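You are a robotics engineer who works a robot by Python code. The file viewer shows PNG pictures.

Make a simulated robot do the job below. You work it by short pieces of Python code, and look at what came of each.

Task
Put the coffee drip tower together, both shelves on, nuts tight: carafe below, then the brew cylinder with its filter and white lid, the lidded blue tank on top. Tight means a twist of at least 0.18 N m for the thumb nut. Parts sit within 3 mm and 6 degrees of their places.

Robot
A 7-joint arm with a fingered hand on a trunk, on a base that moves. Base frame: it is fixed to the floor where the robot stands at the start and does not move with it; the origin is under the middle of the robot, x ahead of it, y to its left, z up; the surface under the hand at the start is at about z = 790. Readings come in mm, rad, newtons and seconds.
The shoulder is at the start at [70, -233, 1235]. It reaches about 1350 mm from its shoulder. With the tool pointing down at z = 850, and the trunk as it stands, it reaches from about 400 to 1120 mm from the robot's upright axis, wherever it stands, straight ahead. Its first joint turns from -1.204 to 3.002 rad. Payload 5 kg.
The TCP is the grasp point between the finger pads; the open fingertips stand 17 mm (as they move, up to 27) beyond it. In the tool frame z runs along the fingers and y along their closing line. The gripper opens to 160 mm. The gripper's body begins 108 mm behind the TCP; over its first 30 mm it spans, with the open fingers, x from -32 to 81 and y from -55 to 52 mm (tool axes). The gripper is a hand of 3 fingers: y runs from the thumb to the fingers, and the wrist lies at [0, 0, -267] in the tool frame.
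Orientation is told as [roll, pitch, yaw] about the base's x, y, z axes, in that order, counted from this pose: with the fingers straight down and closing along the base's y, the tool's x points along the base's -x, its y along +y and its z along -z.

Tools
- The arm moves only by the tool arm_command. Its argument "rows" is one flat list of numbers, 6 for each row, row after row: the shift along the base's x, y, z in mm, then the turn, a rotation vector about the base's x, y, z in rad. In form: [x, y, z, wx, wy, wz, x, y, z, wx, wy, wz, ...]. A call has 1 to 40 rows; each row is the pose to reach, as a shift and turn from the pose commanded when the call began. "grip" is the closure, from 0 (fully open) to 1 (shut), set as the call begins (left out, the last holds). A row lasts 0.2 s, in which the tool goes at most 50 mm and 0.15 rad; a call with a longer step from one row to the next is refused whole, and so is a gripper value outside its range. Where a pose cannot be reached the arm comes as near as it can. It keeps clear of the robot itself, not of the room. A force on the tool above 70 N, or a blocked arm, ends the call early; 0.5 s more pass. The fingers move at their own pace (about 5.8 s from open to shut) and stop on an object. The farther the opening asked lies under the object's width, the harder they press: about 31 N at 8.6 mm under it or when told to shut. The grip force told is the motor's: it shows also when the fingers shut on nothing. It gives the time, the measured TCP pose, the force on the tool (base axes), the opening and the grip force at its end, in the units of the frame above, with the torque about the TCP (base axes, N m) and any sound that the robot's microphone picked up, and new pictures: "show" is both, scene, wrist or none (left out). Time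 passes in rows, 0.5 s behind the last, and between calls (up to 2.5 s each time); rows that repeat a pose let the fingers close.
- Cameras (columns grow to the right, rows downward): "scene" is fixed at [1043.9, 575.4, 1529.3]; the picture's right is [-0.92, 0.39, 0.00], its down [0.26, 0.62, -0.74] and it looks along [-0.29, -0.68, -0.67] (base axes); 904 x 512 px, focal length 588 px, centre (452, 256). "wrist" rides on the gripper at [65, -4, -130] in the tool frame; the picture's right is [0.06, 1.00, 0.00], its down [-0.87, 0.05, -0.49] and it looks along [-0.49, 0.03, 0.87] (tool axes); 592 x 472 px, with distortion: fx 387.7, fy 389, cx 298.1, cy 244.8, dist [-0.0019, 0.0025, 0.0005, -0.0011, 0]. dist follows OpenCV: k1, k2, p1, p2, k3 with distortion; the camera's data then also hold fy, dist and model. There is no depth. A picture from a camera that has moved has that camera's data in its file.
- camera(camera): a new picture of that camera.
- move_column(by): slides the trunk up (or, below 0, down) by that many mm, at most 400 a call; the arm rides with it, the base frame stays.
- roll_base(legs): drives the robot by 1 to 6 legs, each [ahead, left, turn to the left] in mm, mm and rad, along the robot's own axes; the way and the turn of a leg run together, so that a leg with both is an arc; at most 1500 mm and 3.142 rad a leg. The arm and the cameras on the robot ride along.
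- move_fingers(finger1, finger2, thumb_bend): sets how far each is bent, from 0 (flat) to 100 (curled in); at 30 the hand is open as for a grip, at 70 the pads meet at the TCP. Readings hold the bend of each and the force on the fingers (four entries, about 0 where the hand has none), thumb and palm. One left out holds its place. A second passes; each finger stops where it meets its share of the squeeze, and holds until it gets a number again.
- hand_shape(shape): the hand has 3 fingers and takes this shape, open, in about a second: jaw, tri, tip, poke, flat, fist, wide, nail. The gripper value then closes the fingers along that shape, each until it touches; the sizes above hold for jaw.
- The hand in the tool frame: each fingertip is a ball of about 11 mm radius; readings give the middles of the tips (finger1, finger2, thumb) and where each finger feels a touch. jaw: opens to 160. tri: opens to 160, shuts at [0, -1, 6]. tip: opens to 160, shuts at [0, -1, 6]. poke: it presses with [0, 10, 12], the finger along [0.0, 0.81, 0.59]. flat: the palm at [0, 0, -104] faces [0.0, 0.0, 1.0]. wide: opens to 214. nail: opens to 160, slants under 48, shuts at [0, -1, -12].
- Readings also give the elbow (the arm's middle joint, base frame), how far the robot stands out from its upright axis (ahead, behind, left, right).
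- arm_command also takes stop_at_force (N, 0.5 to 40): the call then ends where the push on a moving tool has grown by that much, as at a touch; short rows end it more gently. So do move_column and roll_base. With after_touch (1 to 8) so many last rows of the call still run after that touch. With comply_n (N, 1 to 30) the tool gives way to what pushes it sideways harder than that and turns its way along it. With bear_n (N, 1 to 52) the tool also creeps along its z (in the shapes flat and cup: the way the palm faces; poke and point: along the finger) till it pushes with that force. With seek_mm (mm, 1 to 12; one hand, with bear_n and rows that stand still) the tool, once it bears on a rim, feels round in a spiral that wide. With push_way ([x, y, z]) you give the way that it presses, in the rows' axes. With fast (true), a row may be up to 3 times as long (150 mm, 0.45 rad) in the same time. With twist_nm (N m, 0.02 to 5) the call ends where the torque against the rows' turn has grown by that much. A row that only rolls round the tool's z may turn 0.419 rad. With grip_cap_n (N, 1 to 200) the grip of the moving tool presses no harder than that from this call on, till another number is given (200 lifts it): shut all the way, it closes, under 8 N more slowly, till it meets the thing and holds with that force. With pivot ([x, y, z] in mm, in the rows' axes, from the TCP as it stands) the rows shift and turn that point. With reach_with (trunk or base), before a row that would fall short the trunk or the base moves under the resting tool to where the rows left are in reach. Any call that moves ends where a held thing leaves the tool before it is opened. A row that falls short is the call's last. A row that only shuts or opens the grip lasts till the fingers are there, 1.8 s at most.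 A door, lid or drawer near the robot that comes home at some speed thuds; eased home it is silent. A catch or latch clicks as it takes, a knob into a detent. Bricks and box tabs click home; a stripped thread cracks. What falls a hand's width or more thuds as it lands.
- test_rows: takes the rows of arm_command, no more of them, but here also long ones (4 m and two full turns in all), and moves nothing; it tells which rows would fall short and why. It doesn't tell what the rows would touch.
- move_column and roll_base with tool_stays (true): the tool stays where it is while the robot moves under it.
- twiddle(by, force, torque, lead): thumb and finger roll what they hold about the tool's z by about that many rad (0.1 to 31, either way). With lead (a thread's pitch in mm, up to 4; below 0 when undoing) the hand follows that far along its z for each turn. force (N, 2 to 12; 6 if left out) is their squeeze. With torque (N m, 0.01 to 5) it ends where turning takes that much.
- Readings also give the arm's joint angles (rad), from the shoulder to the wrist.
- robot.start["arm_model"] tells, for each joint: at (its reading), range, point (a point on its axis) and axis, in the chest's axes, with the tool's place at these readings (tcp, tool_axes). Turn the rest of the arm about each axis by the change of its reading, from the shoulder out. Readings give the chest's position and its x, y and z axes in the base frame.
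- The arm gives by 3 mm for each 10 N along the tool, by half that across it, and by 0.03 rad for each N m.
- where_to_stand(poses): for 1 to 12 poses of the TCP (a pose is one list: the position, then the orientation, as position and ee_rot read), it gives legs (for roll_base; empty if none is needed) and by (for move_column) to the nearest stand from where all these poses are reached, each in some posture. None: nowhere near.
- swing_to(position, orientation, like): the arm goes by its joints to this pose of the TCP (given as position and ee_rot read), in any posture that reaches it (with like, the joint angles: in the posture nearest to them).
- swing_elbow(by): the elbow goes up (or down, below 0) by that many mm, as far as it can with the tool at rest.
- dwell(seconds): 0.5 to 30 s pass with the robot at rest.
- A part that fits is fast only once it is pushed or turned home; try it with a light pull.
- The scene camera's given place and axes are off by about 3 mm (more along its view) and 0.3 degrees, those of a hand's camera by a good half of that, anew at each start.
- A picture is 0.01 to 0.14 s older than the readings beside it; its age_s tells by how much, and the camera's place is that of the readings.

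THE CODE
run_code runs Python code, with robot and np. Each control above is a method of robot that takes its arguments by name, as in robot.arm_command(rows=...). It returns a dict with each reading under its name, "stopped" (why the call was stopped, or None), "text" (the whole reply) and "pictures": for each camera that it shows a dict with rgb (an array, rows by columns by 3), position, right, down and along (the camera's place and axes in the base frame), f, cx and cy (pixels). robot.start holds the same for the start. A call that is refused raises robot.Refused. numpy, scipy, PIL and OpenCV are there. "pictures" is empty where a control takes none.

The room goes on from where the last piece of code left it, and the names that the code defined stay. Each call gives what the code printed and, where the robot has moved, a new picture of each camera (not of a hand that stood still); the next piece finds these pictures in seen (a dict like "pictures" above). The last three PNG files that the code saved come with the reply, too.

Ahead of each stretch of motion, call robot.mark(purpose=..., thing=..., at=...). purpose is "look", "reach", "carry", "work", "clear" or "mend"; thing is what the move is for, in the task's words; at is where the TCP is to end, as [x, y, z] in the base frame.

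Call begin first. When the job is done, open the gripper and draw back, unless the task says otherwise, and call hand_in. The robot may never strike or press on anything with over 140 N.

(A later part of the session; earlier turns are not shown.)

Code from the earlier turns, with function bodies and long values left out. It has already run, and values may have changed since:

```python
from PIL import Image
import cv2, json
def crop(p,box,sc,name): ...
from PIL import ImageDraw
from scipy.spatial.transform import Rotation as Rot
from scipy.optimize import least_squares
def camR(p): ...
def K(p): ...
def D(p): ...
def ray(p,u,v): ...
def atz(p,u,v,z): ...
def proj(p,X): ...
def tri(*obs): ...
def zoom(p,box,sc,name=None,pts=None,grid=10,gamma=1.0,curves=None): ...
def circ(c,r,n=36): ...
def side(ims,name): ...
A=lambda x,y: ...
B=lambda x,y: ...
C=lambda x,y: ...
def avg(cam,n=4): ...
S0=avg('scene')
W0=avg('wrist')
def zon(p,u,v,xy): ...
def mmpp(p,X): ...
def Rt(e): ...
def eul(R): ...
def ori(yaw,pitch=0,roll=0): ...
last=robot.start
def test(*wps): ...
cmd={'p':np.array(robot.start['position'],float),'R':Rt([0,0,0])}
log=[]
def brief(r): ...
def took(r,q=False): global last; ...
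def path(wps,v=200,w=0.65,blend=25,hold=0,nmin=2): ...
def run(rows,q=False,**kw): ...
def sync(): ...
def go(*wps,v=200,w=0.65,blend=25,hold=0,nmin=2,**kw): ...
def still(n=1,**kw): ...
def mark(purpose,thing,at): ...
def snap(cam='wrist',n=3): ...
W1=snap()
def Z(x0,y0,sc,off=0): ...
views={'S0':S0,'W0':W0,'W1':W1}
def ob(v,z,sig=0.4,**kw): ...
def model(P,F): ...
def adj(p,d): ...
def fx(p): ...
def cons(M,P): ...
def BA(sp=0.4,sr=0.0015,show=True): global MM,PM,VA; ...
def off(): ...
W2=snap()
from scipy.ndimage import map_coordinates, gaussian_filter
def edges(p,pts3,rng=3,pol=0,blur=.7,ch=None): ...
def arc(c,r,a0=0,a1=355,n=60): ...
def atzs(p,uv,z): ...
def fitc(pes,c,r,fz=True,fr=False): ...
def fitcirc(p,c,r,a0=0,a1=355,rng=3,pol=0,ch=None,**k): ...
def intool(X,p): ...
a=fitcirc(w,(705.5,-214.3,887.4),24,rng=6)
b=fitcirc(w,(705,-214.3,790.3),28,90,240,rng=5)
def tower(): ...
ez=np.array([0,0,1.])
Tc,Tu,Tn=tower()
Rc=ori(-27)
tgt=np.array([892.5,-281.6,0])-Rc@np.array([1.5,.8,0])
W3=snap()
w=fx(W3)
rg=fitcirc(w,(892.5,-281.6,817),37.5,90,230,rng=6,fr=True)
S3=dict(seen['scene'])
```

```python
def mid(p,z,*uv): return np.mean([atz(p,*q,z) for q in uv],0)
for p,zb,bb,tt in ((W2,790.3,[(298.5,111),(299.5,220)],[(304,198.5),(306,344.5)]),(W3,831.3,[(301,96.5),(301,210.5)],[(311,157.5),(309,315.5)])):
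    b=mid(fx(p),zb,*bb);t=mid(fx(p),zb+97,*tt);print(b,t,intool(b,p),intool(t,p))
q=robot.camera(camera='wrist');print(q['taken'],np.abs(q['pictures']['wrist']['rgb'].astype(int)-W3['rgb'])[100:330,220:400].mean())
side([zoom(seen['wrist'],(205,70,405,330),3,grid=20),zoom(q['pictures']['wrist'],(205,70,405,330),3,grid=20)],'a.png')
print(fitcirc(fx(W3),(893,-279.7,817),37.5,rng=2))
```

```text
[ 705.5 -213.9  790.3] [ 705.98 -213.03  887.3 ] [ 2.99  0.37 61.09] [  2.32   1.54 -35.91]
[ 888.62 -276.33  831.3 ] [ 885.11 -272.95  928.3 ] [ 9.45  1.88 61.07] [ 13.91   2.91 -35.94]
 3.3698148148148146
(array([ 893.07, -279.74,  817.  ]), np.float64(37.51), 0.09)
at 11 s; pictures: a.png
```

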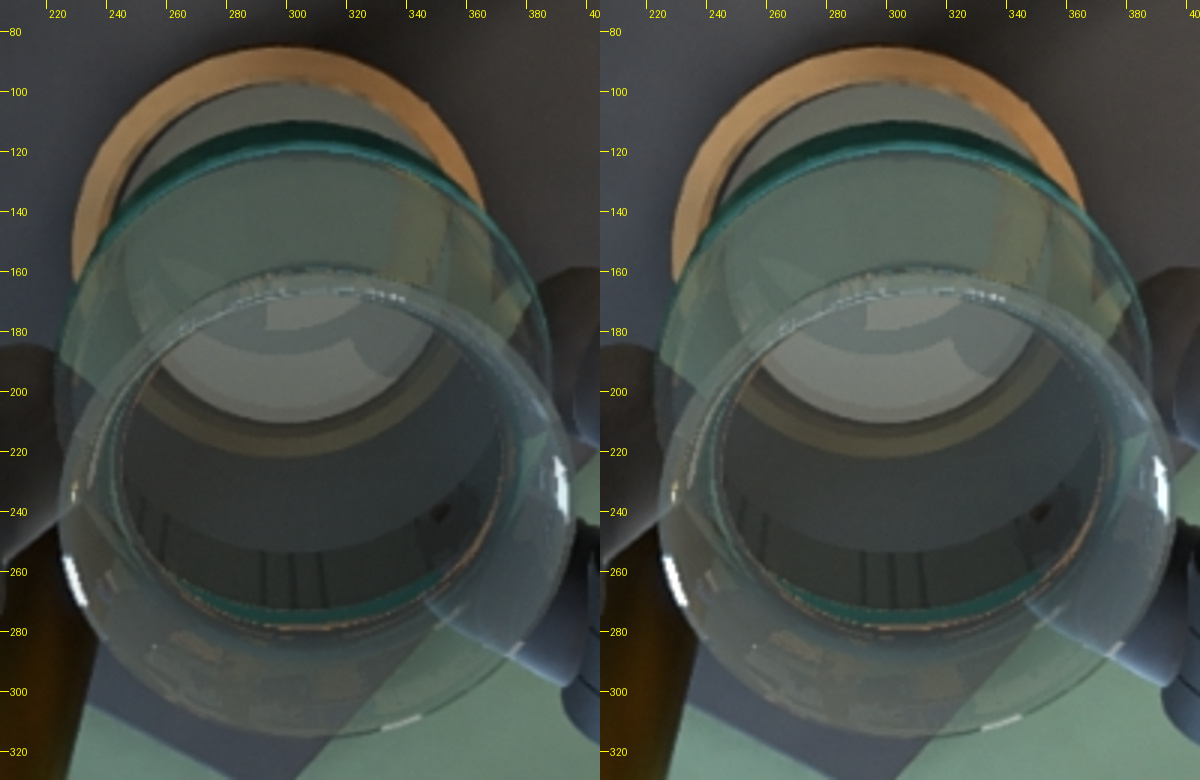

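```python
def pos(): return np.array(last['position'],float)
t=pos()+[4.8,-3.6,0]
go((cmd['p']+[4.8,-3.6,-9],None),v=30)
d=t-pos();print(d)
go((cmd['p']+[d[0],d[1],-4],None),(cmd['p']+[d[0],d[1],-15],None),v=14,blend=1,stop_at_force=4)
```

```text
time=11.6|position=[899.6, -287.3, 886.0]|ee_rot=[-0.004, -0.004, -0.469]|ft_force=[0.5, -0.8, -1.5]|wrist_tor=[0.0, -0.02, -0.05]|grip_widt=46.5|finger_fo=15.5|finger fo=[11.8, 2.6, 0.1, 0.1, 13.5, 0.1]|fingertip=[[14.1, 37.6, 7.5], [-15.2, 29.9, 6.1], [0.2, -34.2, 3.8]]|joint ang=[1.899, 0.518, -2.206, 1.377, -1.173, 0.367, 1.309] STOP: None {'touch': [[14.2, 30.2, 6.3], [-10.1, 22.5, 5.9], [2.4, -24.6, 5.4]], "joints allow a turn about the tool's z of": [1.745, -4.363]}
[1.4 1.7 6.4]
time=13.2|position=[901.8, -283.5, 879.7]|ee_rot=[-0.004, -0.004, -0.469]|ft_force=[-1.6, -0.7, -1.7]|wrist_tor=[-0.01, 0.02, 0.04]|grip_widt=47.0|finger_fo=15.9|finger fo=[12.3, 2.5, 0.0, 0.1, 14.4, 0.1]|fingertip=[[15.3, 38.2, 5.2], [-15.2, 29.9, 6.1], [0.2, -34.2, 3.8]]|joint ang=[1.888, 0.513, -2.204, 1.367, -1.169, 0.363, 1.307] STOP: stopped in row 5: the force on the tool changed by as much as was asked; the commanded pose now lies on the row's line, as far along as the tool got {'touch': [[14.5, 29.9, 6.5], [-10.3, 23.7, 6.2], [1.7, -24.7, 5.2]], "joints allow a turn about the tool's z of": [1.745, -4.363], 'stopped in row 5': "the force on the tool changed by as much as was asked; the commanded pose now lies on the row's line, as far along as the tool got"}
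at 13 s; pictures: scene, wrist
```

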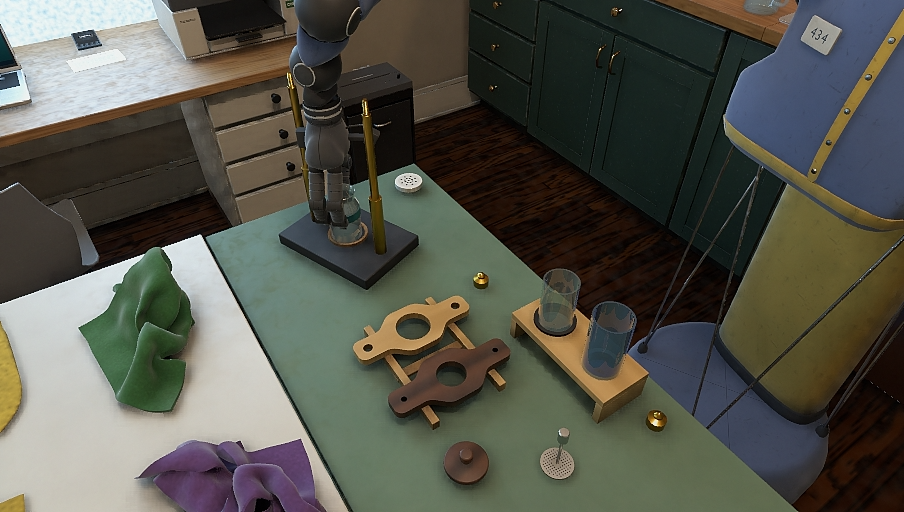

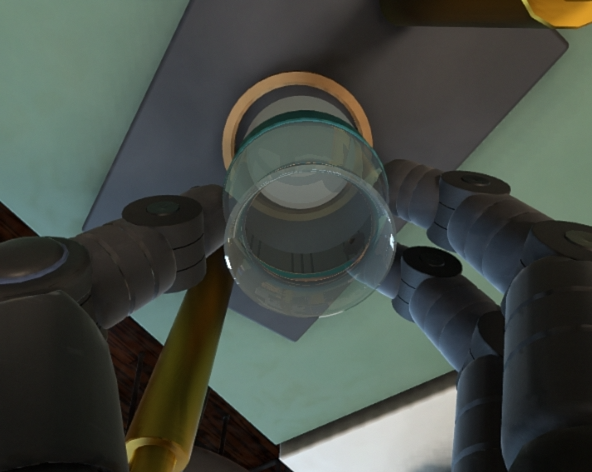

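```python
W4=snap();w=fx(W4)
rg=fitcirc(w,(893,-279.7,817),37.5,90,230,rng=6);print(rg)
for p in (W0,W1,W2,W3,W4): print(intool(p['position'],p), Rot.from_matrix(camR(p)@Rt(p['rot'])@(camR(W0)@Rt(W0['rot'])).T).as_rotvec()*1000)
S4=snap('scene')
side([zoom(w,(205,60,405,330),3.5,gamma=.6,curves=[circ(*rg[:2])],grid=20),zoom(fx(S4),(320,175,385,255),11,gamma=.7)],'a.png')
print(last['text'])
```

```text
(array([ 892.54, -280.8 ,  817.  ]), np.float64(37.56), 0.08)
[  65.43   -4.27 -130.83] [0. 0. 0.]
[  64.88   -4.26 -129.53] [0.11 0.73 0.91]
[  65.74   -4.86 -128.44] [-0.86  1.1  -0.41]
[  66.85   -4.14 -129.62] [ 1.03  0.66 -1.49]
[  65.07   -5.16 -128.54] [ 0.78  1.99 -1.07]
time: 13.2
position: [901.8, -283.5, 879.7]
ee_rot: [-0.004, -0.004, -0.469]
ft_force: [-1.6, -0.7, -1.7]
wrist_torque: [-0.01, 0.02, 0.04]
grip_width: 47.0
finger_force: 15.9
shape: jaw
bend: [57.0, 61.0, 59.0]
finger forces: [12.3, 2.5, 0.0, 0.1, 14.4, 0.1]
fingertips: [[15.3, 38.2, 5.2], [-15.2, 29.9, 6.1], [0.2, -34.2, 3.8]]
touch: [[14.5, 29.9, 6.5], [-10.3, 23.7, 6.2], [1.7, -24.7, 5.2]]
joint angles: [1.888, 0.513, -2.204, 1.367, -1.169, 0.363, 1.307]
elbow: [557.2, -480.4, 1371.3]
joints allow a turn about the tool's z of: [1.745, -4.363]
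trunk travel left (down, up): [-626.0, 314.0]
robot x, y, heading: [0.3, -0.3, -0.001]
stands out: [963.0, 282.0, 280.0, 589.0]
chest position: [-9.2, -4.7, 1236.8]
chest axes: [[1.0, -0.0001, 0.0078], [0.0, 1.0, 0.0036], [-0.0078, -0.0036, 1.0]]
stopped in row 5: the force on the tool changed by as much as was asked; the commanded pose now lies on the row's line, as far along as the tool got
at 13 s; pictures: a.png
```

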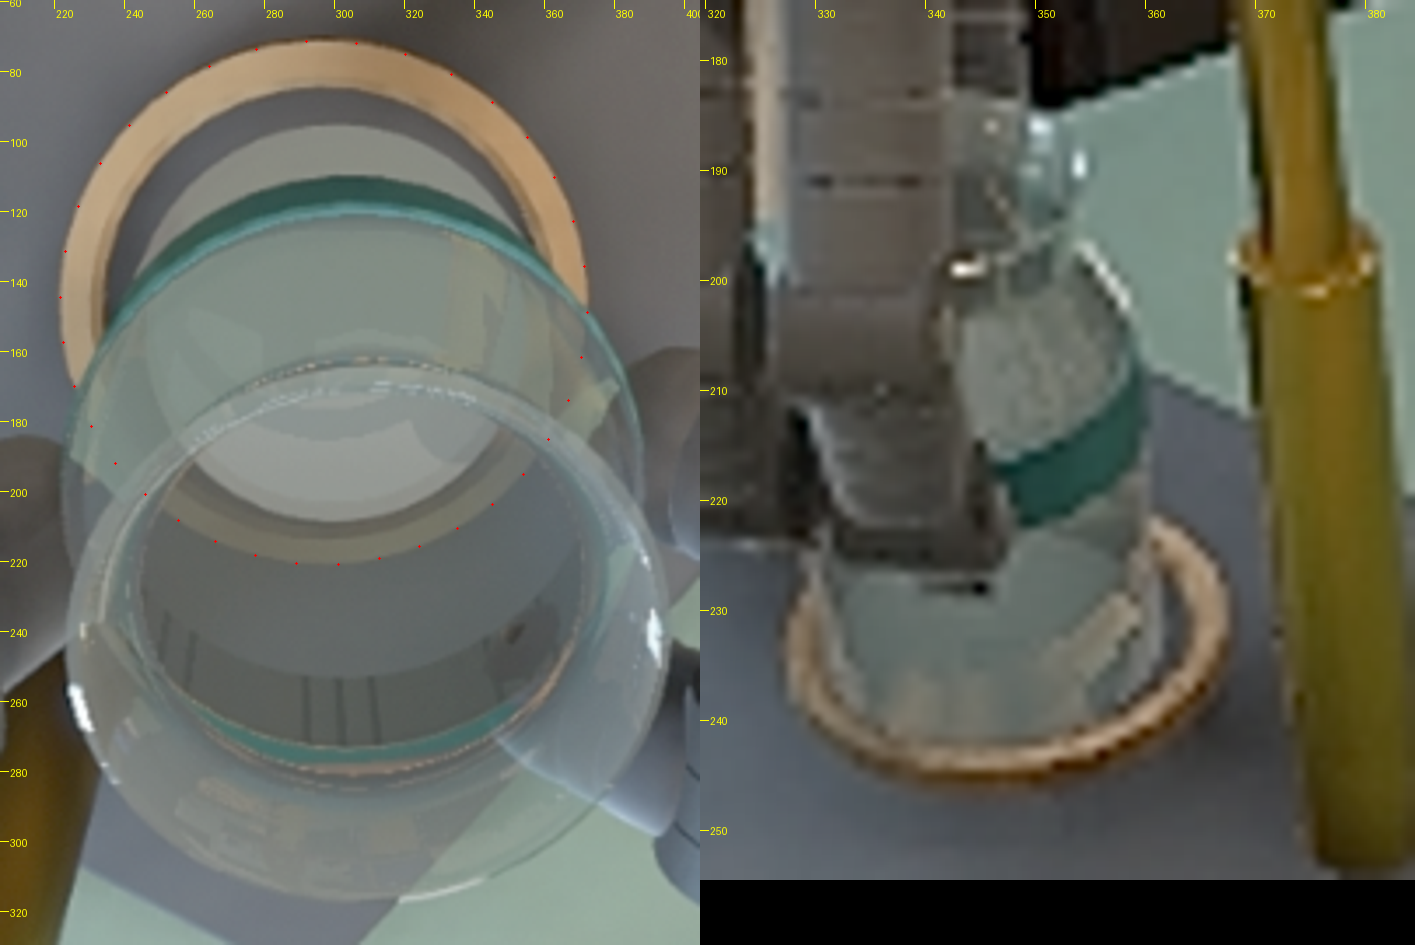

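```python
b=mid(w,817,(301,95),(301,208.3));d=rg[0]-b;print(d)
go((cmd['p']+[d[0],d[1],-1],None),(cmd['p']+[d[0],d[1],-11],None),v=12,blend=.5,stop_at_force=4)
```

```text
[-2.02 -1.3   0.  ]
time=14.5|position=[899.0, -284.6, 879.7]|ee_rot=[0.002, -0.003, -0.472]|ft_force=[-1.6, -0.4, -2.0]|wrist_tor=[-0.02, 0.04, -0.02]|grip_widt=47.0|finger_fo=15.8|finger fo=[11.8, 3.0, 0.0, 0.0, 13.9, 0.0]|fingertip=[[15.3, 38.2, 5.2], [-15.2, 29.9, 6.1], [0.2, -34.2, 3.8]]|joint ang=[1.888, 0.524, -2.199, 1.379, -1.168, 0.356, 1.311] STOP: stopped in row 4: the force on the tool changed by as much as was asked; the commanded pose now lies on the row's line, as far along as the tool got {'touch': [[14.2, 30.1, 5.8], [-10.1, 23.7, 6.4], [1.3, -24.9, 4.8]], "joints allow a turn about the tool's z of": [1.745, -4.363], 'stopped in row 4': "the force on the tool changed by as much as was asked; the commanded pose now lies on the row's line, as far along as the tool got"}
at 15 s; pictures: scene, wrist
```

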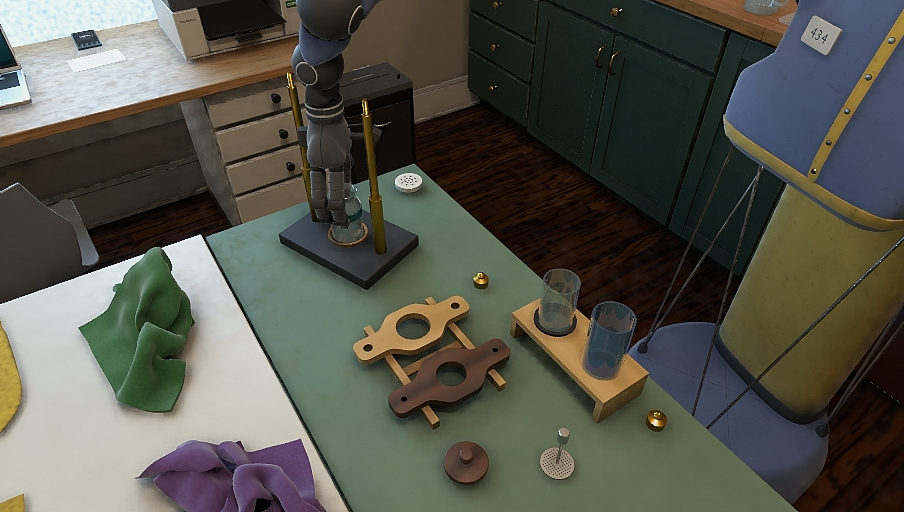

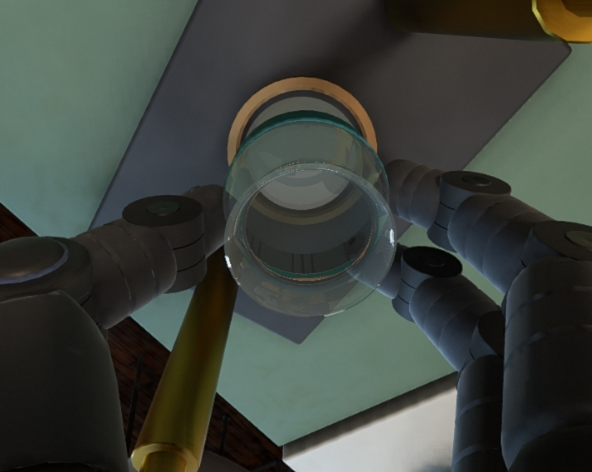

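```python
W5=snap();w=fx(W5)
rg=fitcirc(w,(893,-279.7,817),37.5,90,230,rng=6);print(rg,intool(W5['position'],W5))
S5=snap('scene')
side([zoom(w,(205,60,405,330),3.5,gamma=.6,curves=[circ(*rg[:2]),circ(rg[0]-[0,0,5],28.6)],grid=20),zoom(fx(S5),(320,175,385,255),11,gamma=.7,curves=[circ((892,-281,812),28.6),circ((889,-279,812+98),24.5)])],'a.png')
```

```text
(array([ 893.91, -279.06,  817.  ]), np.float64(37.58), 0.06) [  64.69   -4.22 -128.5 ]
at 15 s; pictures: a.png
```

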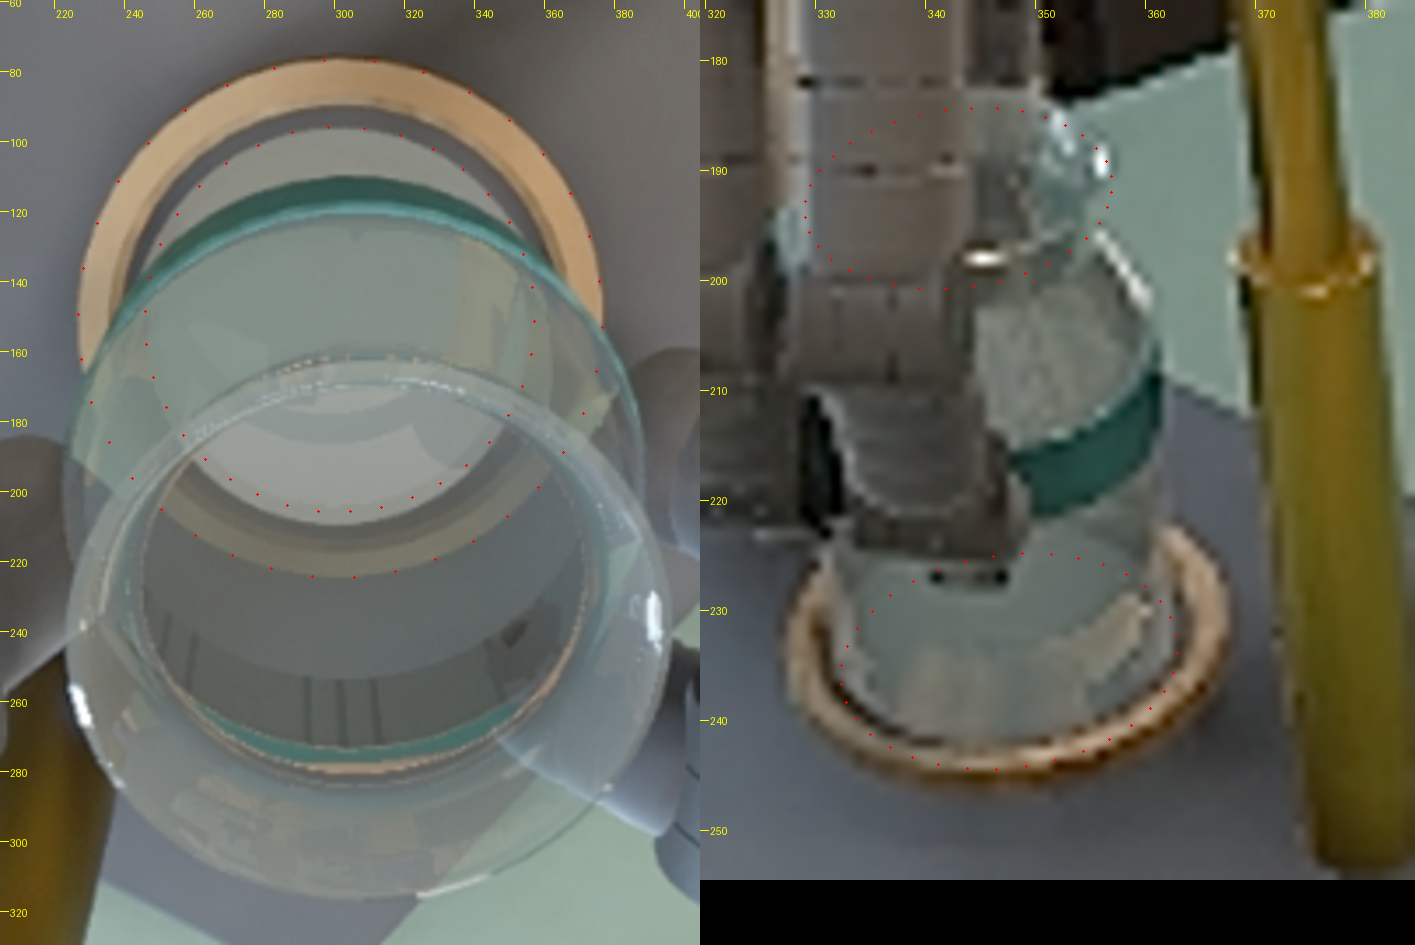

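```python
for p,zb,bb in ((W1,789.3,[(298.5,85.5),(299,166.5)]),(W2,789.3,[(298.5,111),(299.5,220)]),(W5,812,[(301,96),(301,209.5)]),(W5,817,[(301,96),(301,209.5)])):
    a,b=[atz(fx(p),*q,zb) for q in bb];print(np.linalg.norm(a-b),(a+b)/2,p['position'])
side([zoom(fx(S0),(430,183,478,255),11,gamma=.7,curves=[circ((704.5,-214.3,789.3),28.6),circ((704.5,-214.3,887.4),24.5)]),zoom(fx(S5),(270,0,400,260),3.6,gamma=.6,grid=20)],'a.png')
```

```text
56.81866786105198 [ 705.41 -214.52  789.3 ] [ 641.9 -200.4 1071.7]
57.106968764247924 [ 705.83 -213.98  789.3 ] [ 643.2 -199.5  979.5]
59.29775698921093 [ 894.85 -279.85  812.  ] [ 839. -259. 1008.]
57.788500371442126 [ 893.42 -279.32  817.  ] [ 839. -259. 1008.]
at 15 s; pictures: a.png
```

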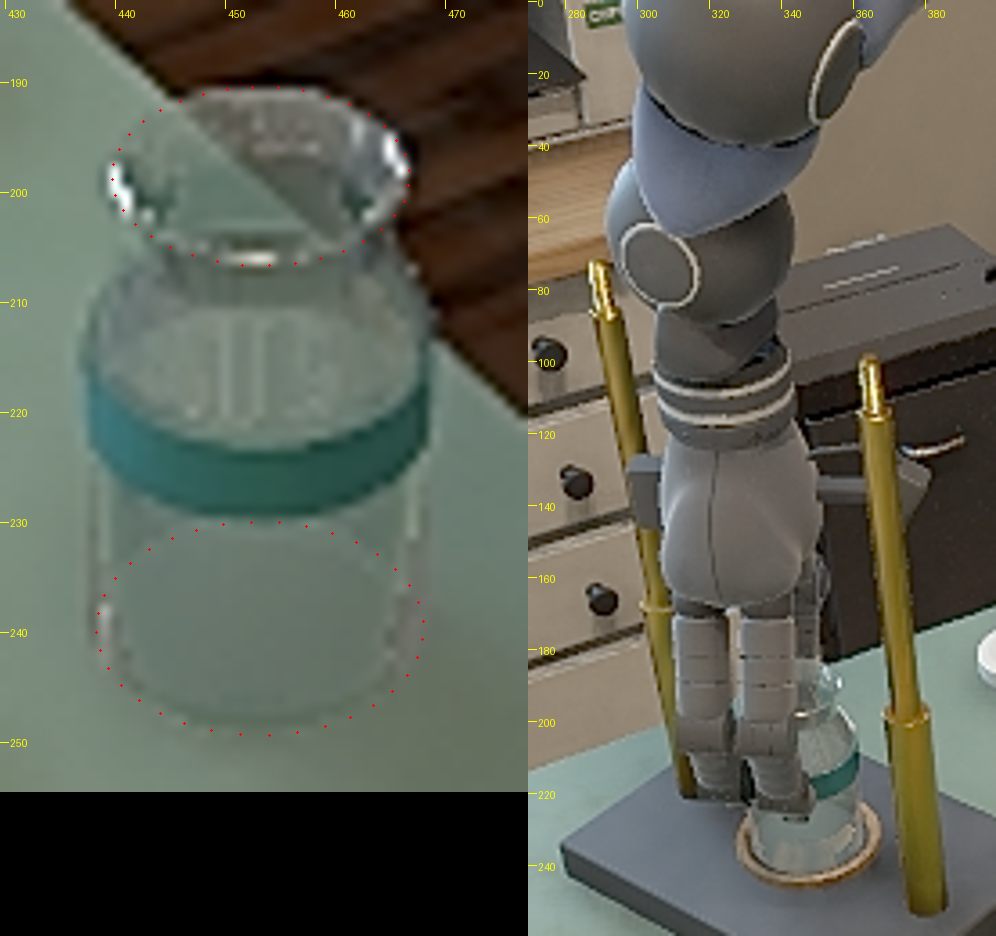

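```python
go((cmd['p']+[0,0,-4],None),v=10,hold=2)
W6=snap();print(W6['position'],fitcirc(fx(W6),(893,-279.7,817),37.5,90,230,rng=6))
```

```text
time=15.9|position=[900.8, -286.0, 879.4]|ee_rot=[0.004, -0.003, -0.472]|ft_force=[1.1, -2.7, 7.0]|wrist_tor=[0.05, 0.04, 0.0]|grip_widt=47.1|finger_fo=16.1|finger fo=[12.3, 3.0, 0.0, 0.0, 16.2, 0.0]|fingertip=[[15.3, 38.2, 5.2], [-15.2, 29.9, 6.1], [0.2, -34.2, 3.8]]|joint ang=[1.885, 0.522, -2.197, 1.374, -1.168, 0.356, 1.309] STOP: None {'mean force': [1.97, -2.61, 6.74], 'touch': [[13.9, 29.7, 6.2], [-9.7, 23.3, 5.5], [1.8, -25.5, 4.9]], "joints allow a turn about the tool's z of": [1.745, -4.363]}
[ 838.5 -259.3 1007.6] (array([ 893.16, -280.01,  817.  ]), np.float64(37.78), 0.07)
at 16 s; pictures: scene, wrist
```

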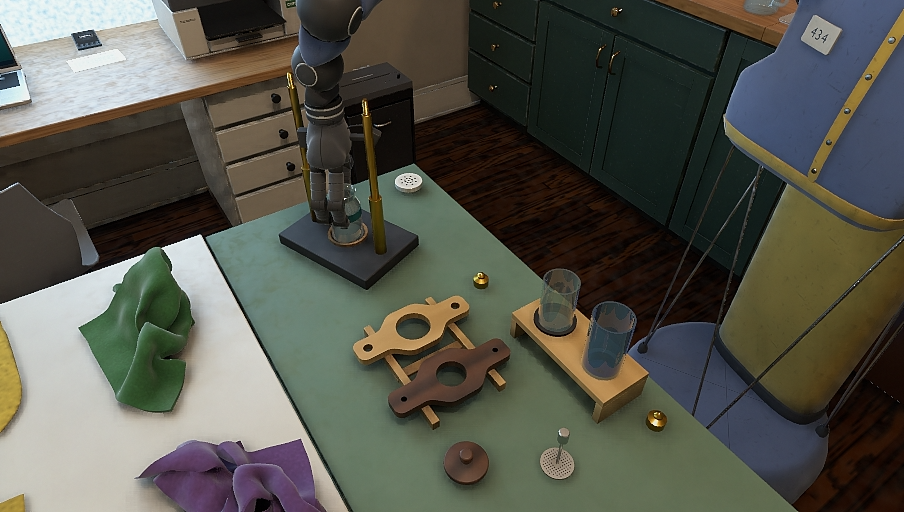

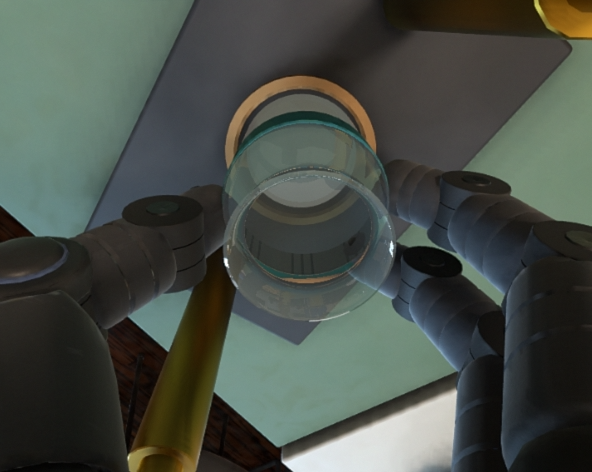

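```python
mark('clear','carafe',(897,-283,1140))
go((cmd['p']+[0,0,3.5],None),v=10,hold=1,grip=0.52)
go((cmd['p']+[-3,1.5,8],None),((897,-283,1060),ori(-27)),v=150,blend=3)
W7=snap();S7=snap('scene')
w=fx(W7);rg=fitcirc(w,(893,-280,817),37.5,90,230,rng=4);print(rg)
side([zoom(w,(240,30,360,170),6,gamma=.6,curves=[circ(*rg[:2]),circ(rg[0]+[0,0,93],24.5)],grid=20),zoom(fx(S7),(320,175,385,255),11,gamma=.7,curves=[circ((892,-281,812),28.6),circ((892,-281,812+98),24.5)])],'a.png')
def onplane(p,uv,ax,val,ref=None):
    ref=ref or p;o,d=ray(p,*uv);R=Rt(ref['rot']);o=R.T@(o-ref['tcp']);d=R.T@d;return o+d*(val-o[ax])/d[ax]
print('cam corner',onplane(fx(S0),(571,38),1,6,W0),onplane(fx(S0),(562,53.5),1,6,W0),'joint',onplane(fx(W1),(532,187),0,28.5))
```

```text
time=18.4|position=[897.8, -285.2, 879.1]|ee_rot=[0.002, -0.003, -0.472]|ft_force=[0.5, -0.6, -0.3]|wrist_tor=[0.01, -0.01, -0.04]|grip_widt=76.6|finger_fo=0.2|finger fo=[0.0, 0.1, 0.1, 0.0, 0.0, 0.0]|fingertip=[[15.0, 48.9, 6.4], [-15.8, 48.5, 5.8], [-0.5, -50.6, 4.8]]|joint ang=[1.887, 0.525, -2.194, 1.381, -1.171, 0.353, 1.311] STOP: None {"joints allow a turn about the tool's z of": [1.745, -4.363]}
time=20.7|position=[896.1, -281.9, 1060.7]|ee_rot=[-0.002, 0.001, -0.47]|ft_force=[-0.5, 0.0, 0.3]|wrist_tor=[0.01, -0.01, 0.0]|grip_widt=76.7|finger_fo=0.0|finger fo=[0.0, 0.1, 0.1, 0.1, 0.1, 0.0]|fingertip=[[15.0, 48.9, 6.4], [-15.8, 48.5, 5.8], [-0.5, -50.6, 4.8]]|joint ang=[2.117, 0.478, -2.243, 1.356, -1.299, 0.553, 1.258] STOP: None {"joints allow a turn about the tool's z of": [1.745, -4.363]}
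(array([ 892.36, -280.42,  817.  ]), np.float64(37.32), 0.01)
cam corner [  85.42    6.   -152.38] [  74.68    6.   -133.34] joint [ 28.5   67.21 -23.15]
at 21 s; pictures: scene, wrist, a.png
```

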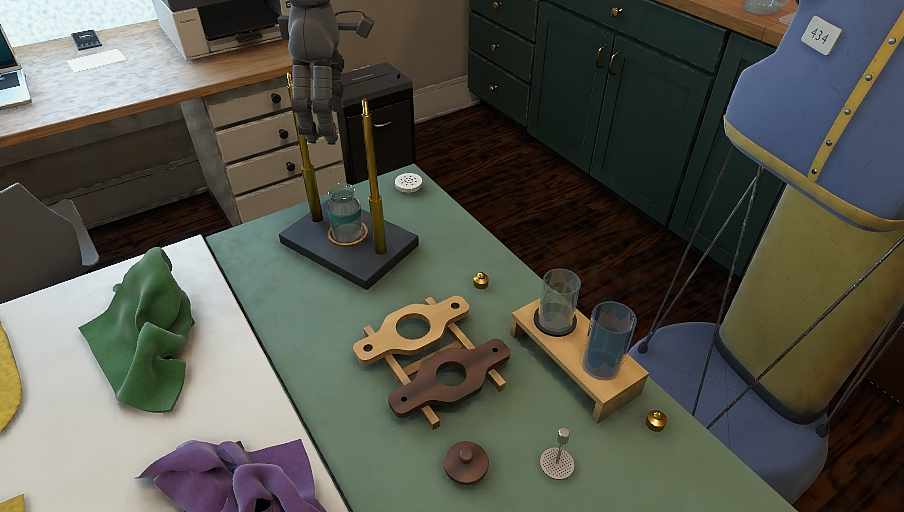

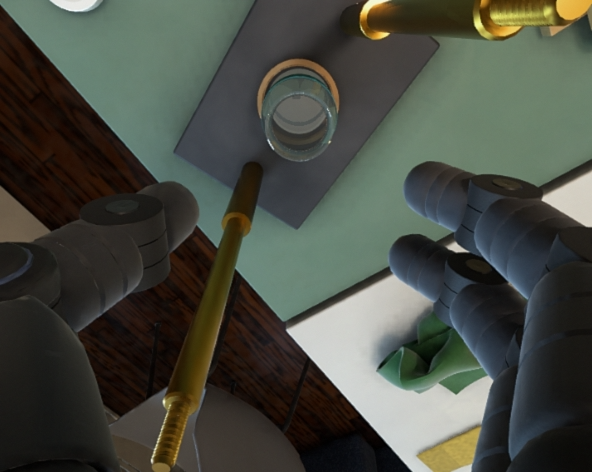

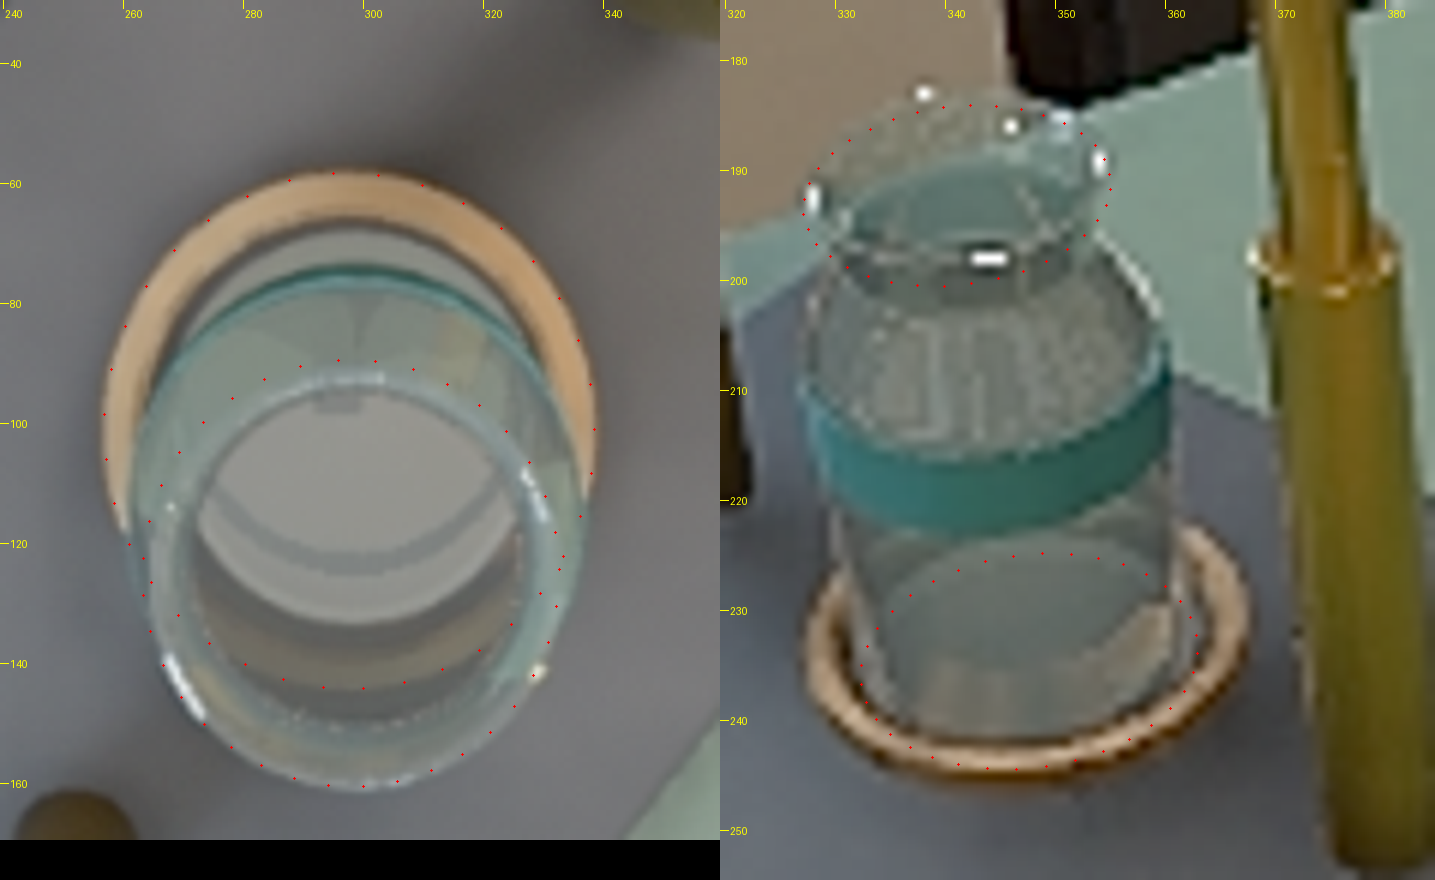

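```python
w=fx(W7)
cv=[circ(MM[k],r,24) for k,r in(('shA',11),('shB',11),('sh2A',7),('sh2B',7),('topA',4),('topB',4))]
zoom(w,(330,0,592,70),5,'a.png',gamma=.7,curves=cv,grid=20)
side([zoom(w,(135,370,225,472),8,gamma=.7,curves=cv),zoom(w,(165,135,315,250),5,gamma=.7,curves=cv,grid=20)],'b.png')
```

```text
at 21 s; pictures: a.png, b.png
```

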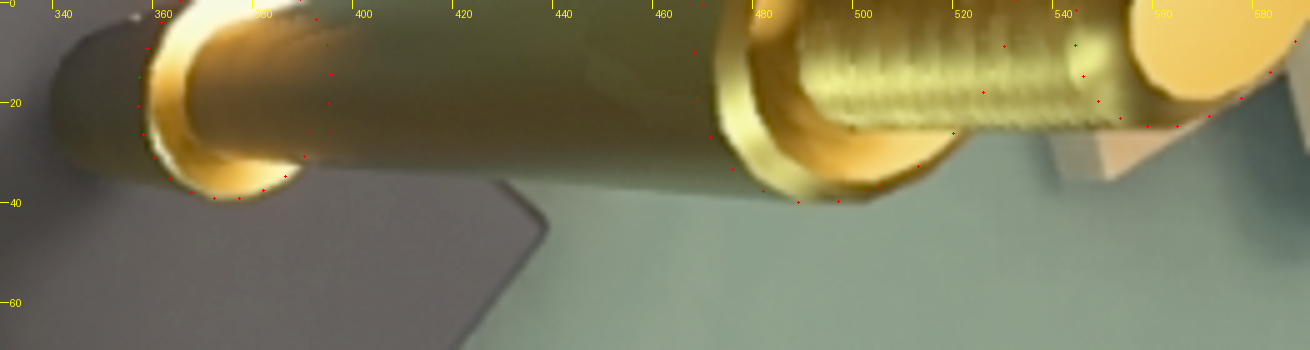

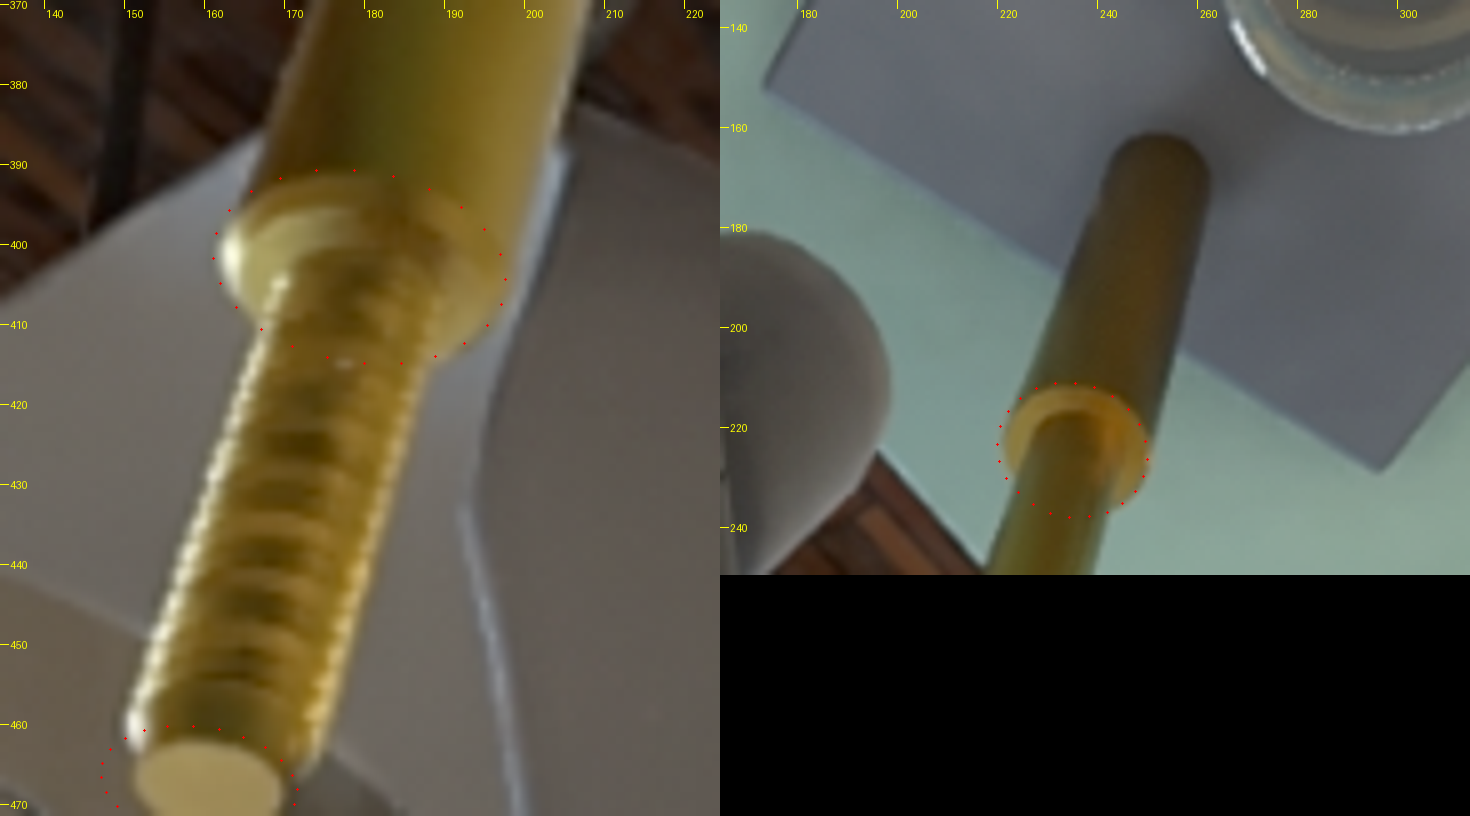

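```python
views['W7']=W7
ob('W7',Z(330,0,5),sig=.6,c2=(546,230),shA=(243,88),sh2A=(868,42),topA=(1222,4))
ob('W7',Z(135,370,8),sig=.6,sh2B=(362,270),topB=(209,786))
ob('W7',Z(165,135,5,720),c4=(761,90),c3=(1381,475),shB=(1076,450))
BA(sp=.7,sr=.002)
def ortho(p,c,ang,z,hw,hh,sc,gamma=.8):
    a=np.radians(ang);ux=np.array([np.cos(a),np.sin(a),0]);uy=np.array([-np.sin(a),np.cos(a),0])
    xs,ys=np.meshgrid(np.arange(-hw*sc,hw*sc)/sc,-np.arange(-hh*sc,hh*sc)/sc)
    X=np.array([c[0],c[1],z])+xs[...,None]*ux+ys[...,None]*uy
    Xc=(X-p['position'])@camR(p).T;x=Xc[...,0]/Xc[...,2];y=Xc[...,1]/Xc[...,2];k1,k2,p1,p2,_=D(p);r2=x*x+y*y;g=1+k1*r2+k2*r2*r2
    u=(x*g+2*p1*x*y+p2*(r2+2*x*x))*p['f']+p['cx'];v=(y*g+p1*(r2+2*y*y)+2*p2*x*y)*p.get('fy',p['f'])+p['cy']
    a=cv2.remap(p['rgb'],u.astype('f4'),v.astype('f4'),cv2.INTER_CUBIC);im=Image.fromarray((255*(a/255.)**gamma).astype('u1'));d=ImageDraw.Draw(im)
    for i in range(-hw//10*10,hw+1,10):
        for j in range(-hh//10*10,hh+1,10):
            x,y=(hw+i)*sc,(hh-j)*sc;s=3 if i==0 or j==0 else 1;d.line([x-s,y,x+s,y],fill='red');d.line([x,y-s,x,y+s],fill='red')
    return im
Lc=(MM['Ln']+MM['Lf'])/2;La=np.degrees(np.arctan2(*(MM['Lf']-MM['Ln'])[1::-1]));Dc=(MM['Dn']+MM['Df'])/2;Da=np.degrees(np.arctan2(*(MM['Df']-MM['Dn'])[1::-1]))
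print(Lc,La,Dc,Da,np.linalg.norm(Lc-Dc))
ortho(VA['W0'],Lc,La,PM['zsh'],110,100,5).save('a.png')
print('crossbar',tri((VA['S0'],*Z(345,290,8)(896,406)),(VA['W0'],*Z(275,155,6)(562,325))))
for z in (795,798,801):
    a=np.radians(La);n=np.array([-np.sin(a),np.cos(a),0])
    print(z,[(atz(VA['S0'],*Z(345,290,8)(*q),z)-Lc)@n for q in((680,520),(540,668))],[(atz(VA['W0'],*Z(275,155,6)(*q),z)-Lc)@n for q in((563,400),(646,400))])
```

```text
{'cx': '892.2±1.3', 'cy': '-281.0±1.2', 'yaw': '-58.2±0.1', 'L': '218.0±0.4', 'W': '148.4±0.4', 'zb': '812.2±1.8', 'zt': '789.5±1.9', 'zr': '817.3±1.9', 'zs': '933.4±1.7', 'zs2': '1088.1±1.7', 'ztop': '1113.4±1.7', 'zsh': '816.9±1.8', 'zrail': '804.3±1.8'}
scene [0.55 0.21 1.88] [ 2.62 -2.01 -1.33]
wrist [-0.1   0.19 -0.21] [ 1.08 -3.74 -1.61]
W0 [-0.15 -0.27  0.52] [-0.12 -0.38 -1.55]
W1 [ 0.27  0.47 -0.25] [-0.05 -0.88 -0.66]
W7 [-0.15 -0.12 -0.27] [ 0.65 -0.18  1.5 ]
rms 0.29828631520274634 [('S0', 'ring', array([0.07, 0.82])), ('S0', 'topB', array([-0.26, -0.93])), ('W0', 'c1', array([0.87, 0.57])), ('W7', 'c2', array([ 0.91, -0.2 ])), ('W7', 'shA', array([-0.25,  0.89])), ('W7', 'sh2A', array([ 0.14, -1.02]))]
[858.98 -17.64 816.86] 10.416964844860328 [839.08  90.97 816.87] 10.362322738743243 110.41262579309625
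crossbar (array([799.5 ,  20.06, 794.34]), [0.3, 0.3])
795 [np.float64(49.0689013710506), np.float64(64.3883186013963)] [np.float64(47.20630634845292), np.float64(63.190853741195994)]
798 [np.float64(51.115668620196146), np.float64(66.37237719372513)] [np.float64(46.764591122255695), np.float64(62.63061557121108)]
801 [np.float64(53.162435869341685), np.float64(68.35643578605395)] [np.float64(46.32287589605841), np.float64(62.07037740122613)]
at 21 s; pictures: a.png
```

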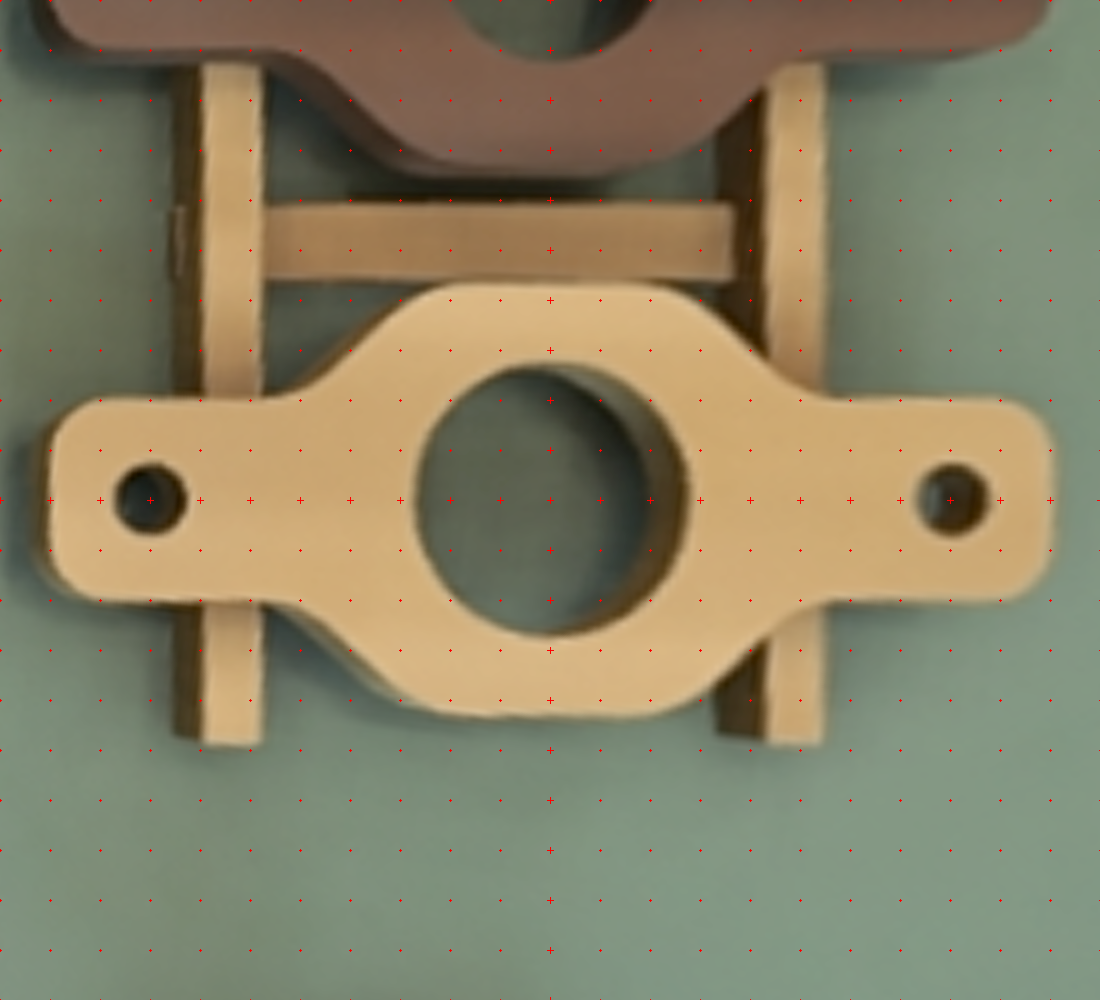

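```python
def uv2(a): a=np.radians(a);return np.array([np.cos(a),np.sin(a),0]),np.array([-np.sin(a),np.cos(a),0])
Tc,Tu,Tn=tower()
Lu,Lnn=uv2(La);gL=Lc+2.6*Lu;gL[2]=817
mark('reach','lower shelf',gL)
go(((900,-272,1150),ori(-24)),((876,-115,1150),ori(-3,3)),(gL+[0,0,215],ori(La,6)),(gL+[0,0,32],ori(La,6)),v=200,blend=25,hold=1,grip=0.43)
W8=snap();print(off())
side([ortho(fx(W8),Lc,La,PM['zsh'],110,100,5)],'a.png')
```

```text
time=24.7|position=[861.9, -17.5, 850.6]|ee_rot=[-0.001, 0.106, 0.183]|ft_force=[0.7, 0.1, -0.8]|wrist_tor=[-0.01, 0.02, 0.0]|grip_widt=91.6|finger_fo=0.0|finger fo=[0.0, 0.1, 0.0, 0.0, 0.1, 0.0]|fingertip=[[15.0, 56.1, 6.2], [-15.1, 55.5, 6.8], [-0.4, -56.1, 6.2]]|joint ang=[1.864, 0.138, -2.236, 1.316, -1.1, 0.525, 0.984] STOP: None {"joints allow a turn about the tool's z of": [2.094, -4.189]}
[-0.37  0.33 -1.6 ]
at 25 s; pictures: scene, wrist, a.png
```

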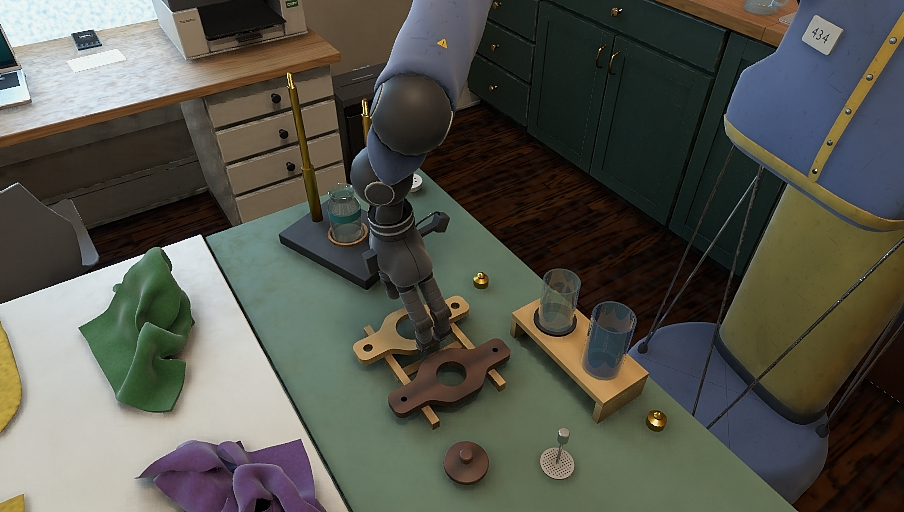

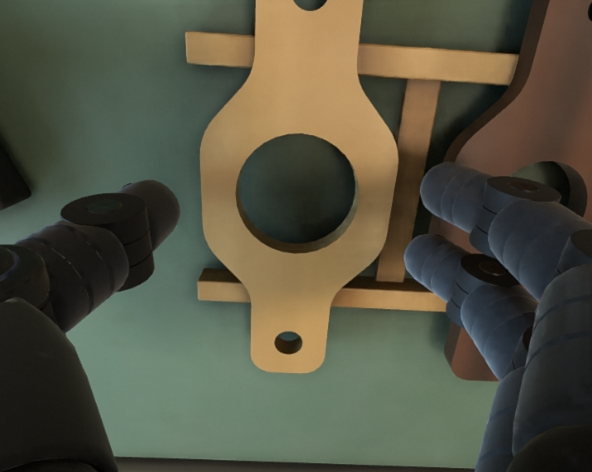

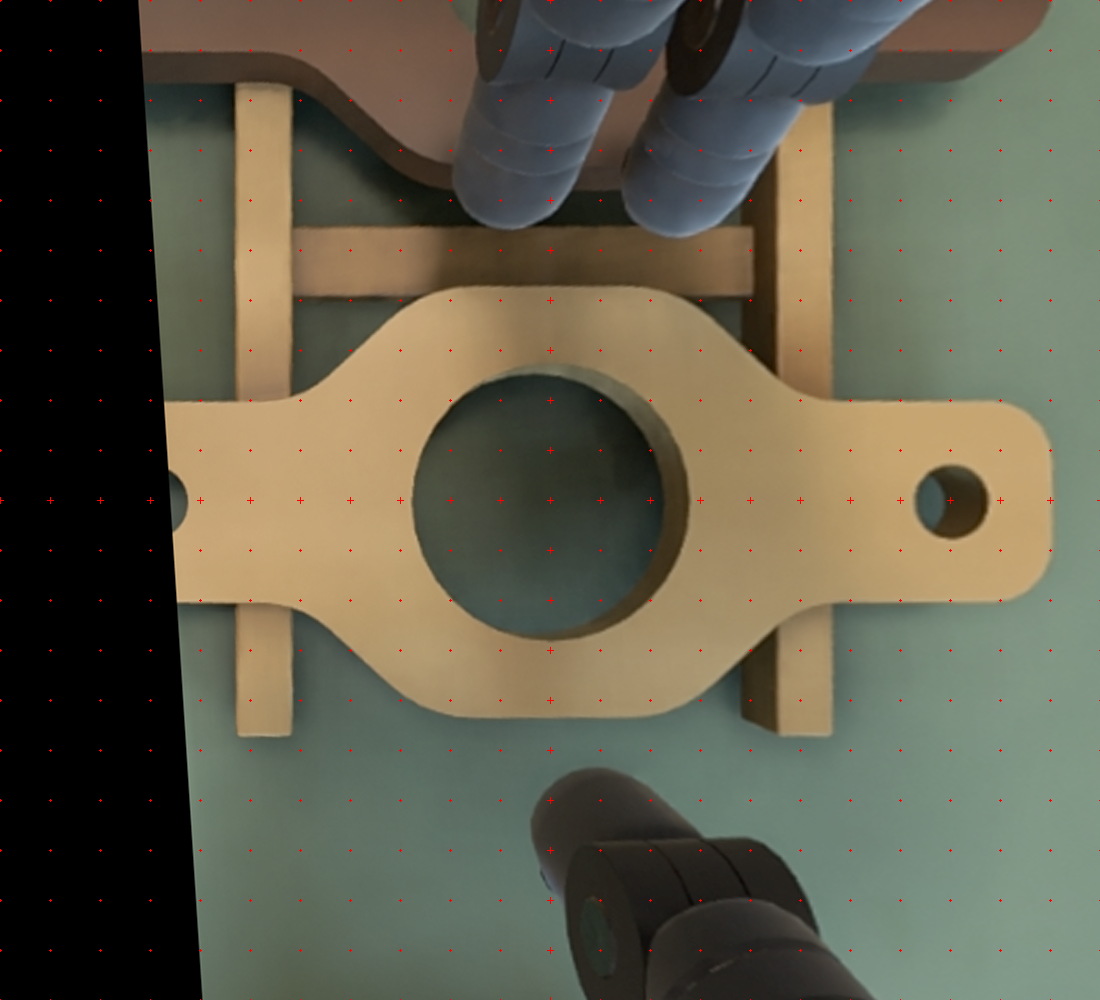

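```python
def tcpc(p): return np.array(p['position'])-Rt(p['rot'])@np.array([65.3,-4.3,-129.7])
print(tcpc(W8))
go((cmd['p']-0.8*Lnn+[0,0,-10],None),(cmd['p']-0.8*Lnn+[0,0,-32.5],None),v=25,blend=2,stop_at_force=7)
if not last['stopped']: still(1,grip=1,grip_cap_n=24)
W9=snap();print(tcpc(W9))
```

```text
[860.7  -17.48 849.61]
time=27.5|position=[861.2, -19.6, 816.2]|ee_rot=[0.001, 0.104, 0.181]|ft_force=[1.0, -1.3, 1.8]|wrist_tor=[0.09, -0.04, -0.02]|grip_widt=91.2|finger_fo=0.0|finger fo=[0.0, 2.1, 0.1, 0.0, 0.0, 0.1]|fingertip=[[15.0, 56.1, 6.2], [-14.4, 55.9, 5.8], [-0.4, -56.1, 6.2]]|joint ang=[1.803, 0.15, -2.201, 1.293, -1.121, 0.471, 0.96] STOP: None {'touch': [None, [-19.9, 60.4, 13.9], None], "joints allow a turn about the tool's z of": [2.094, -4.189]}
time=28.9|position=[861.0, -19.3, 816.4]|ee_rot=[0.002, 0.104, 0.182]|ft_force=[0.4, 0.6, 1.6]|wrist_tor=[0.13, -0.05, -0.01]|grip_widt=76.9|finger_fo=24.6|finger fo=[11.7, 12.0, 0.0, 0.0, 21.6, 0.0]|fingertip=[[15.5, 50.2, 6.0], [-14.8, 49.8, 5.5], [0.5, -49.6, 4.9]]|joint ang=[1.803, 0.152, -2.199, 1.293, -1.119, 0.471, 0.958] STOP: None {'mean force': [0.11, 0.58, 1.71], 'touch': [[14.6, 42.8, 6.4], [-15.2, 44.1, 7.6], [0.7, -41.1, 4.5]], "joints allow a turn about the tool's z of": [2.094, -4.189]}
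[861.61 -17.8  816.23]
at 29 s; pictures: scene, wrist
```

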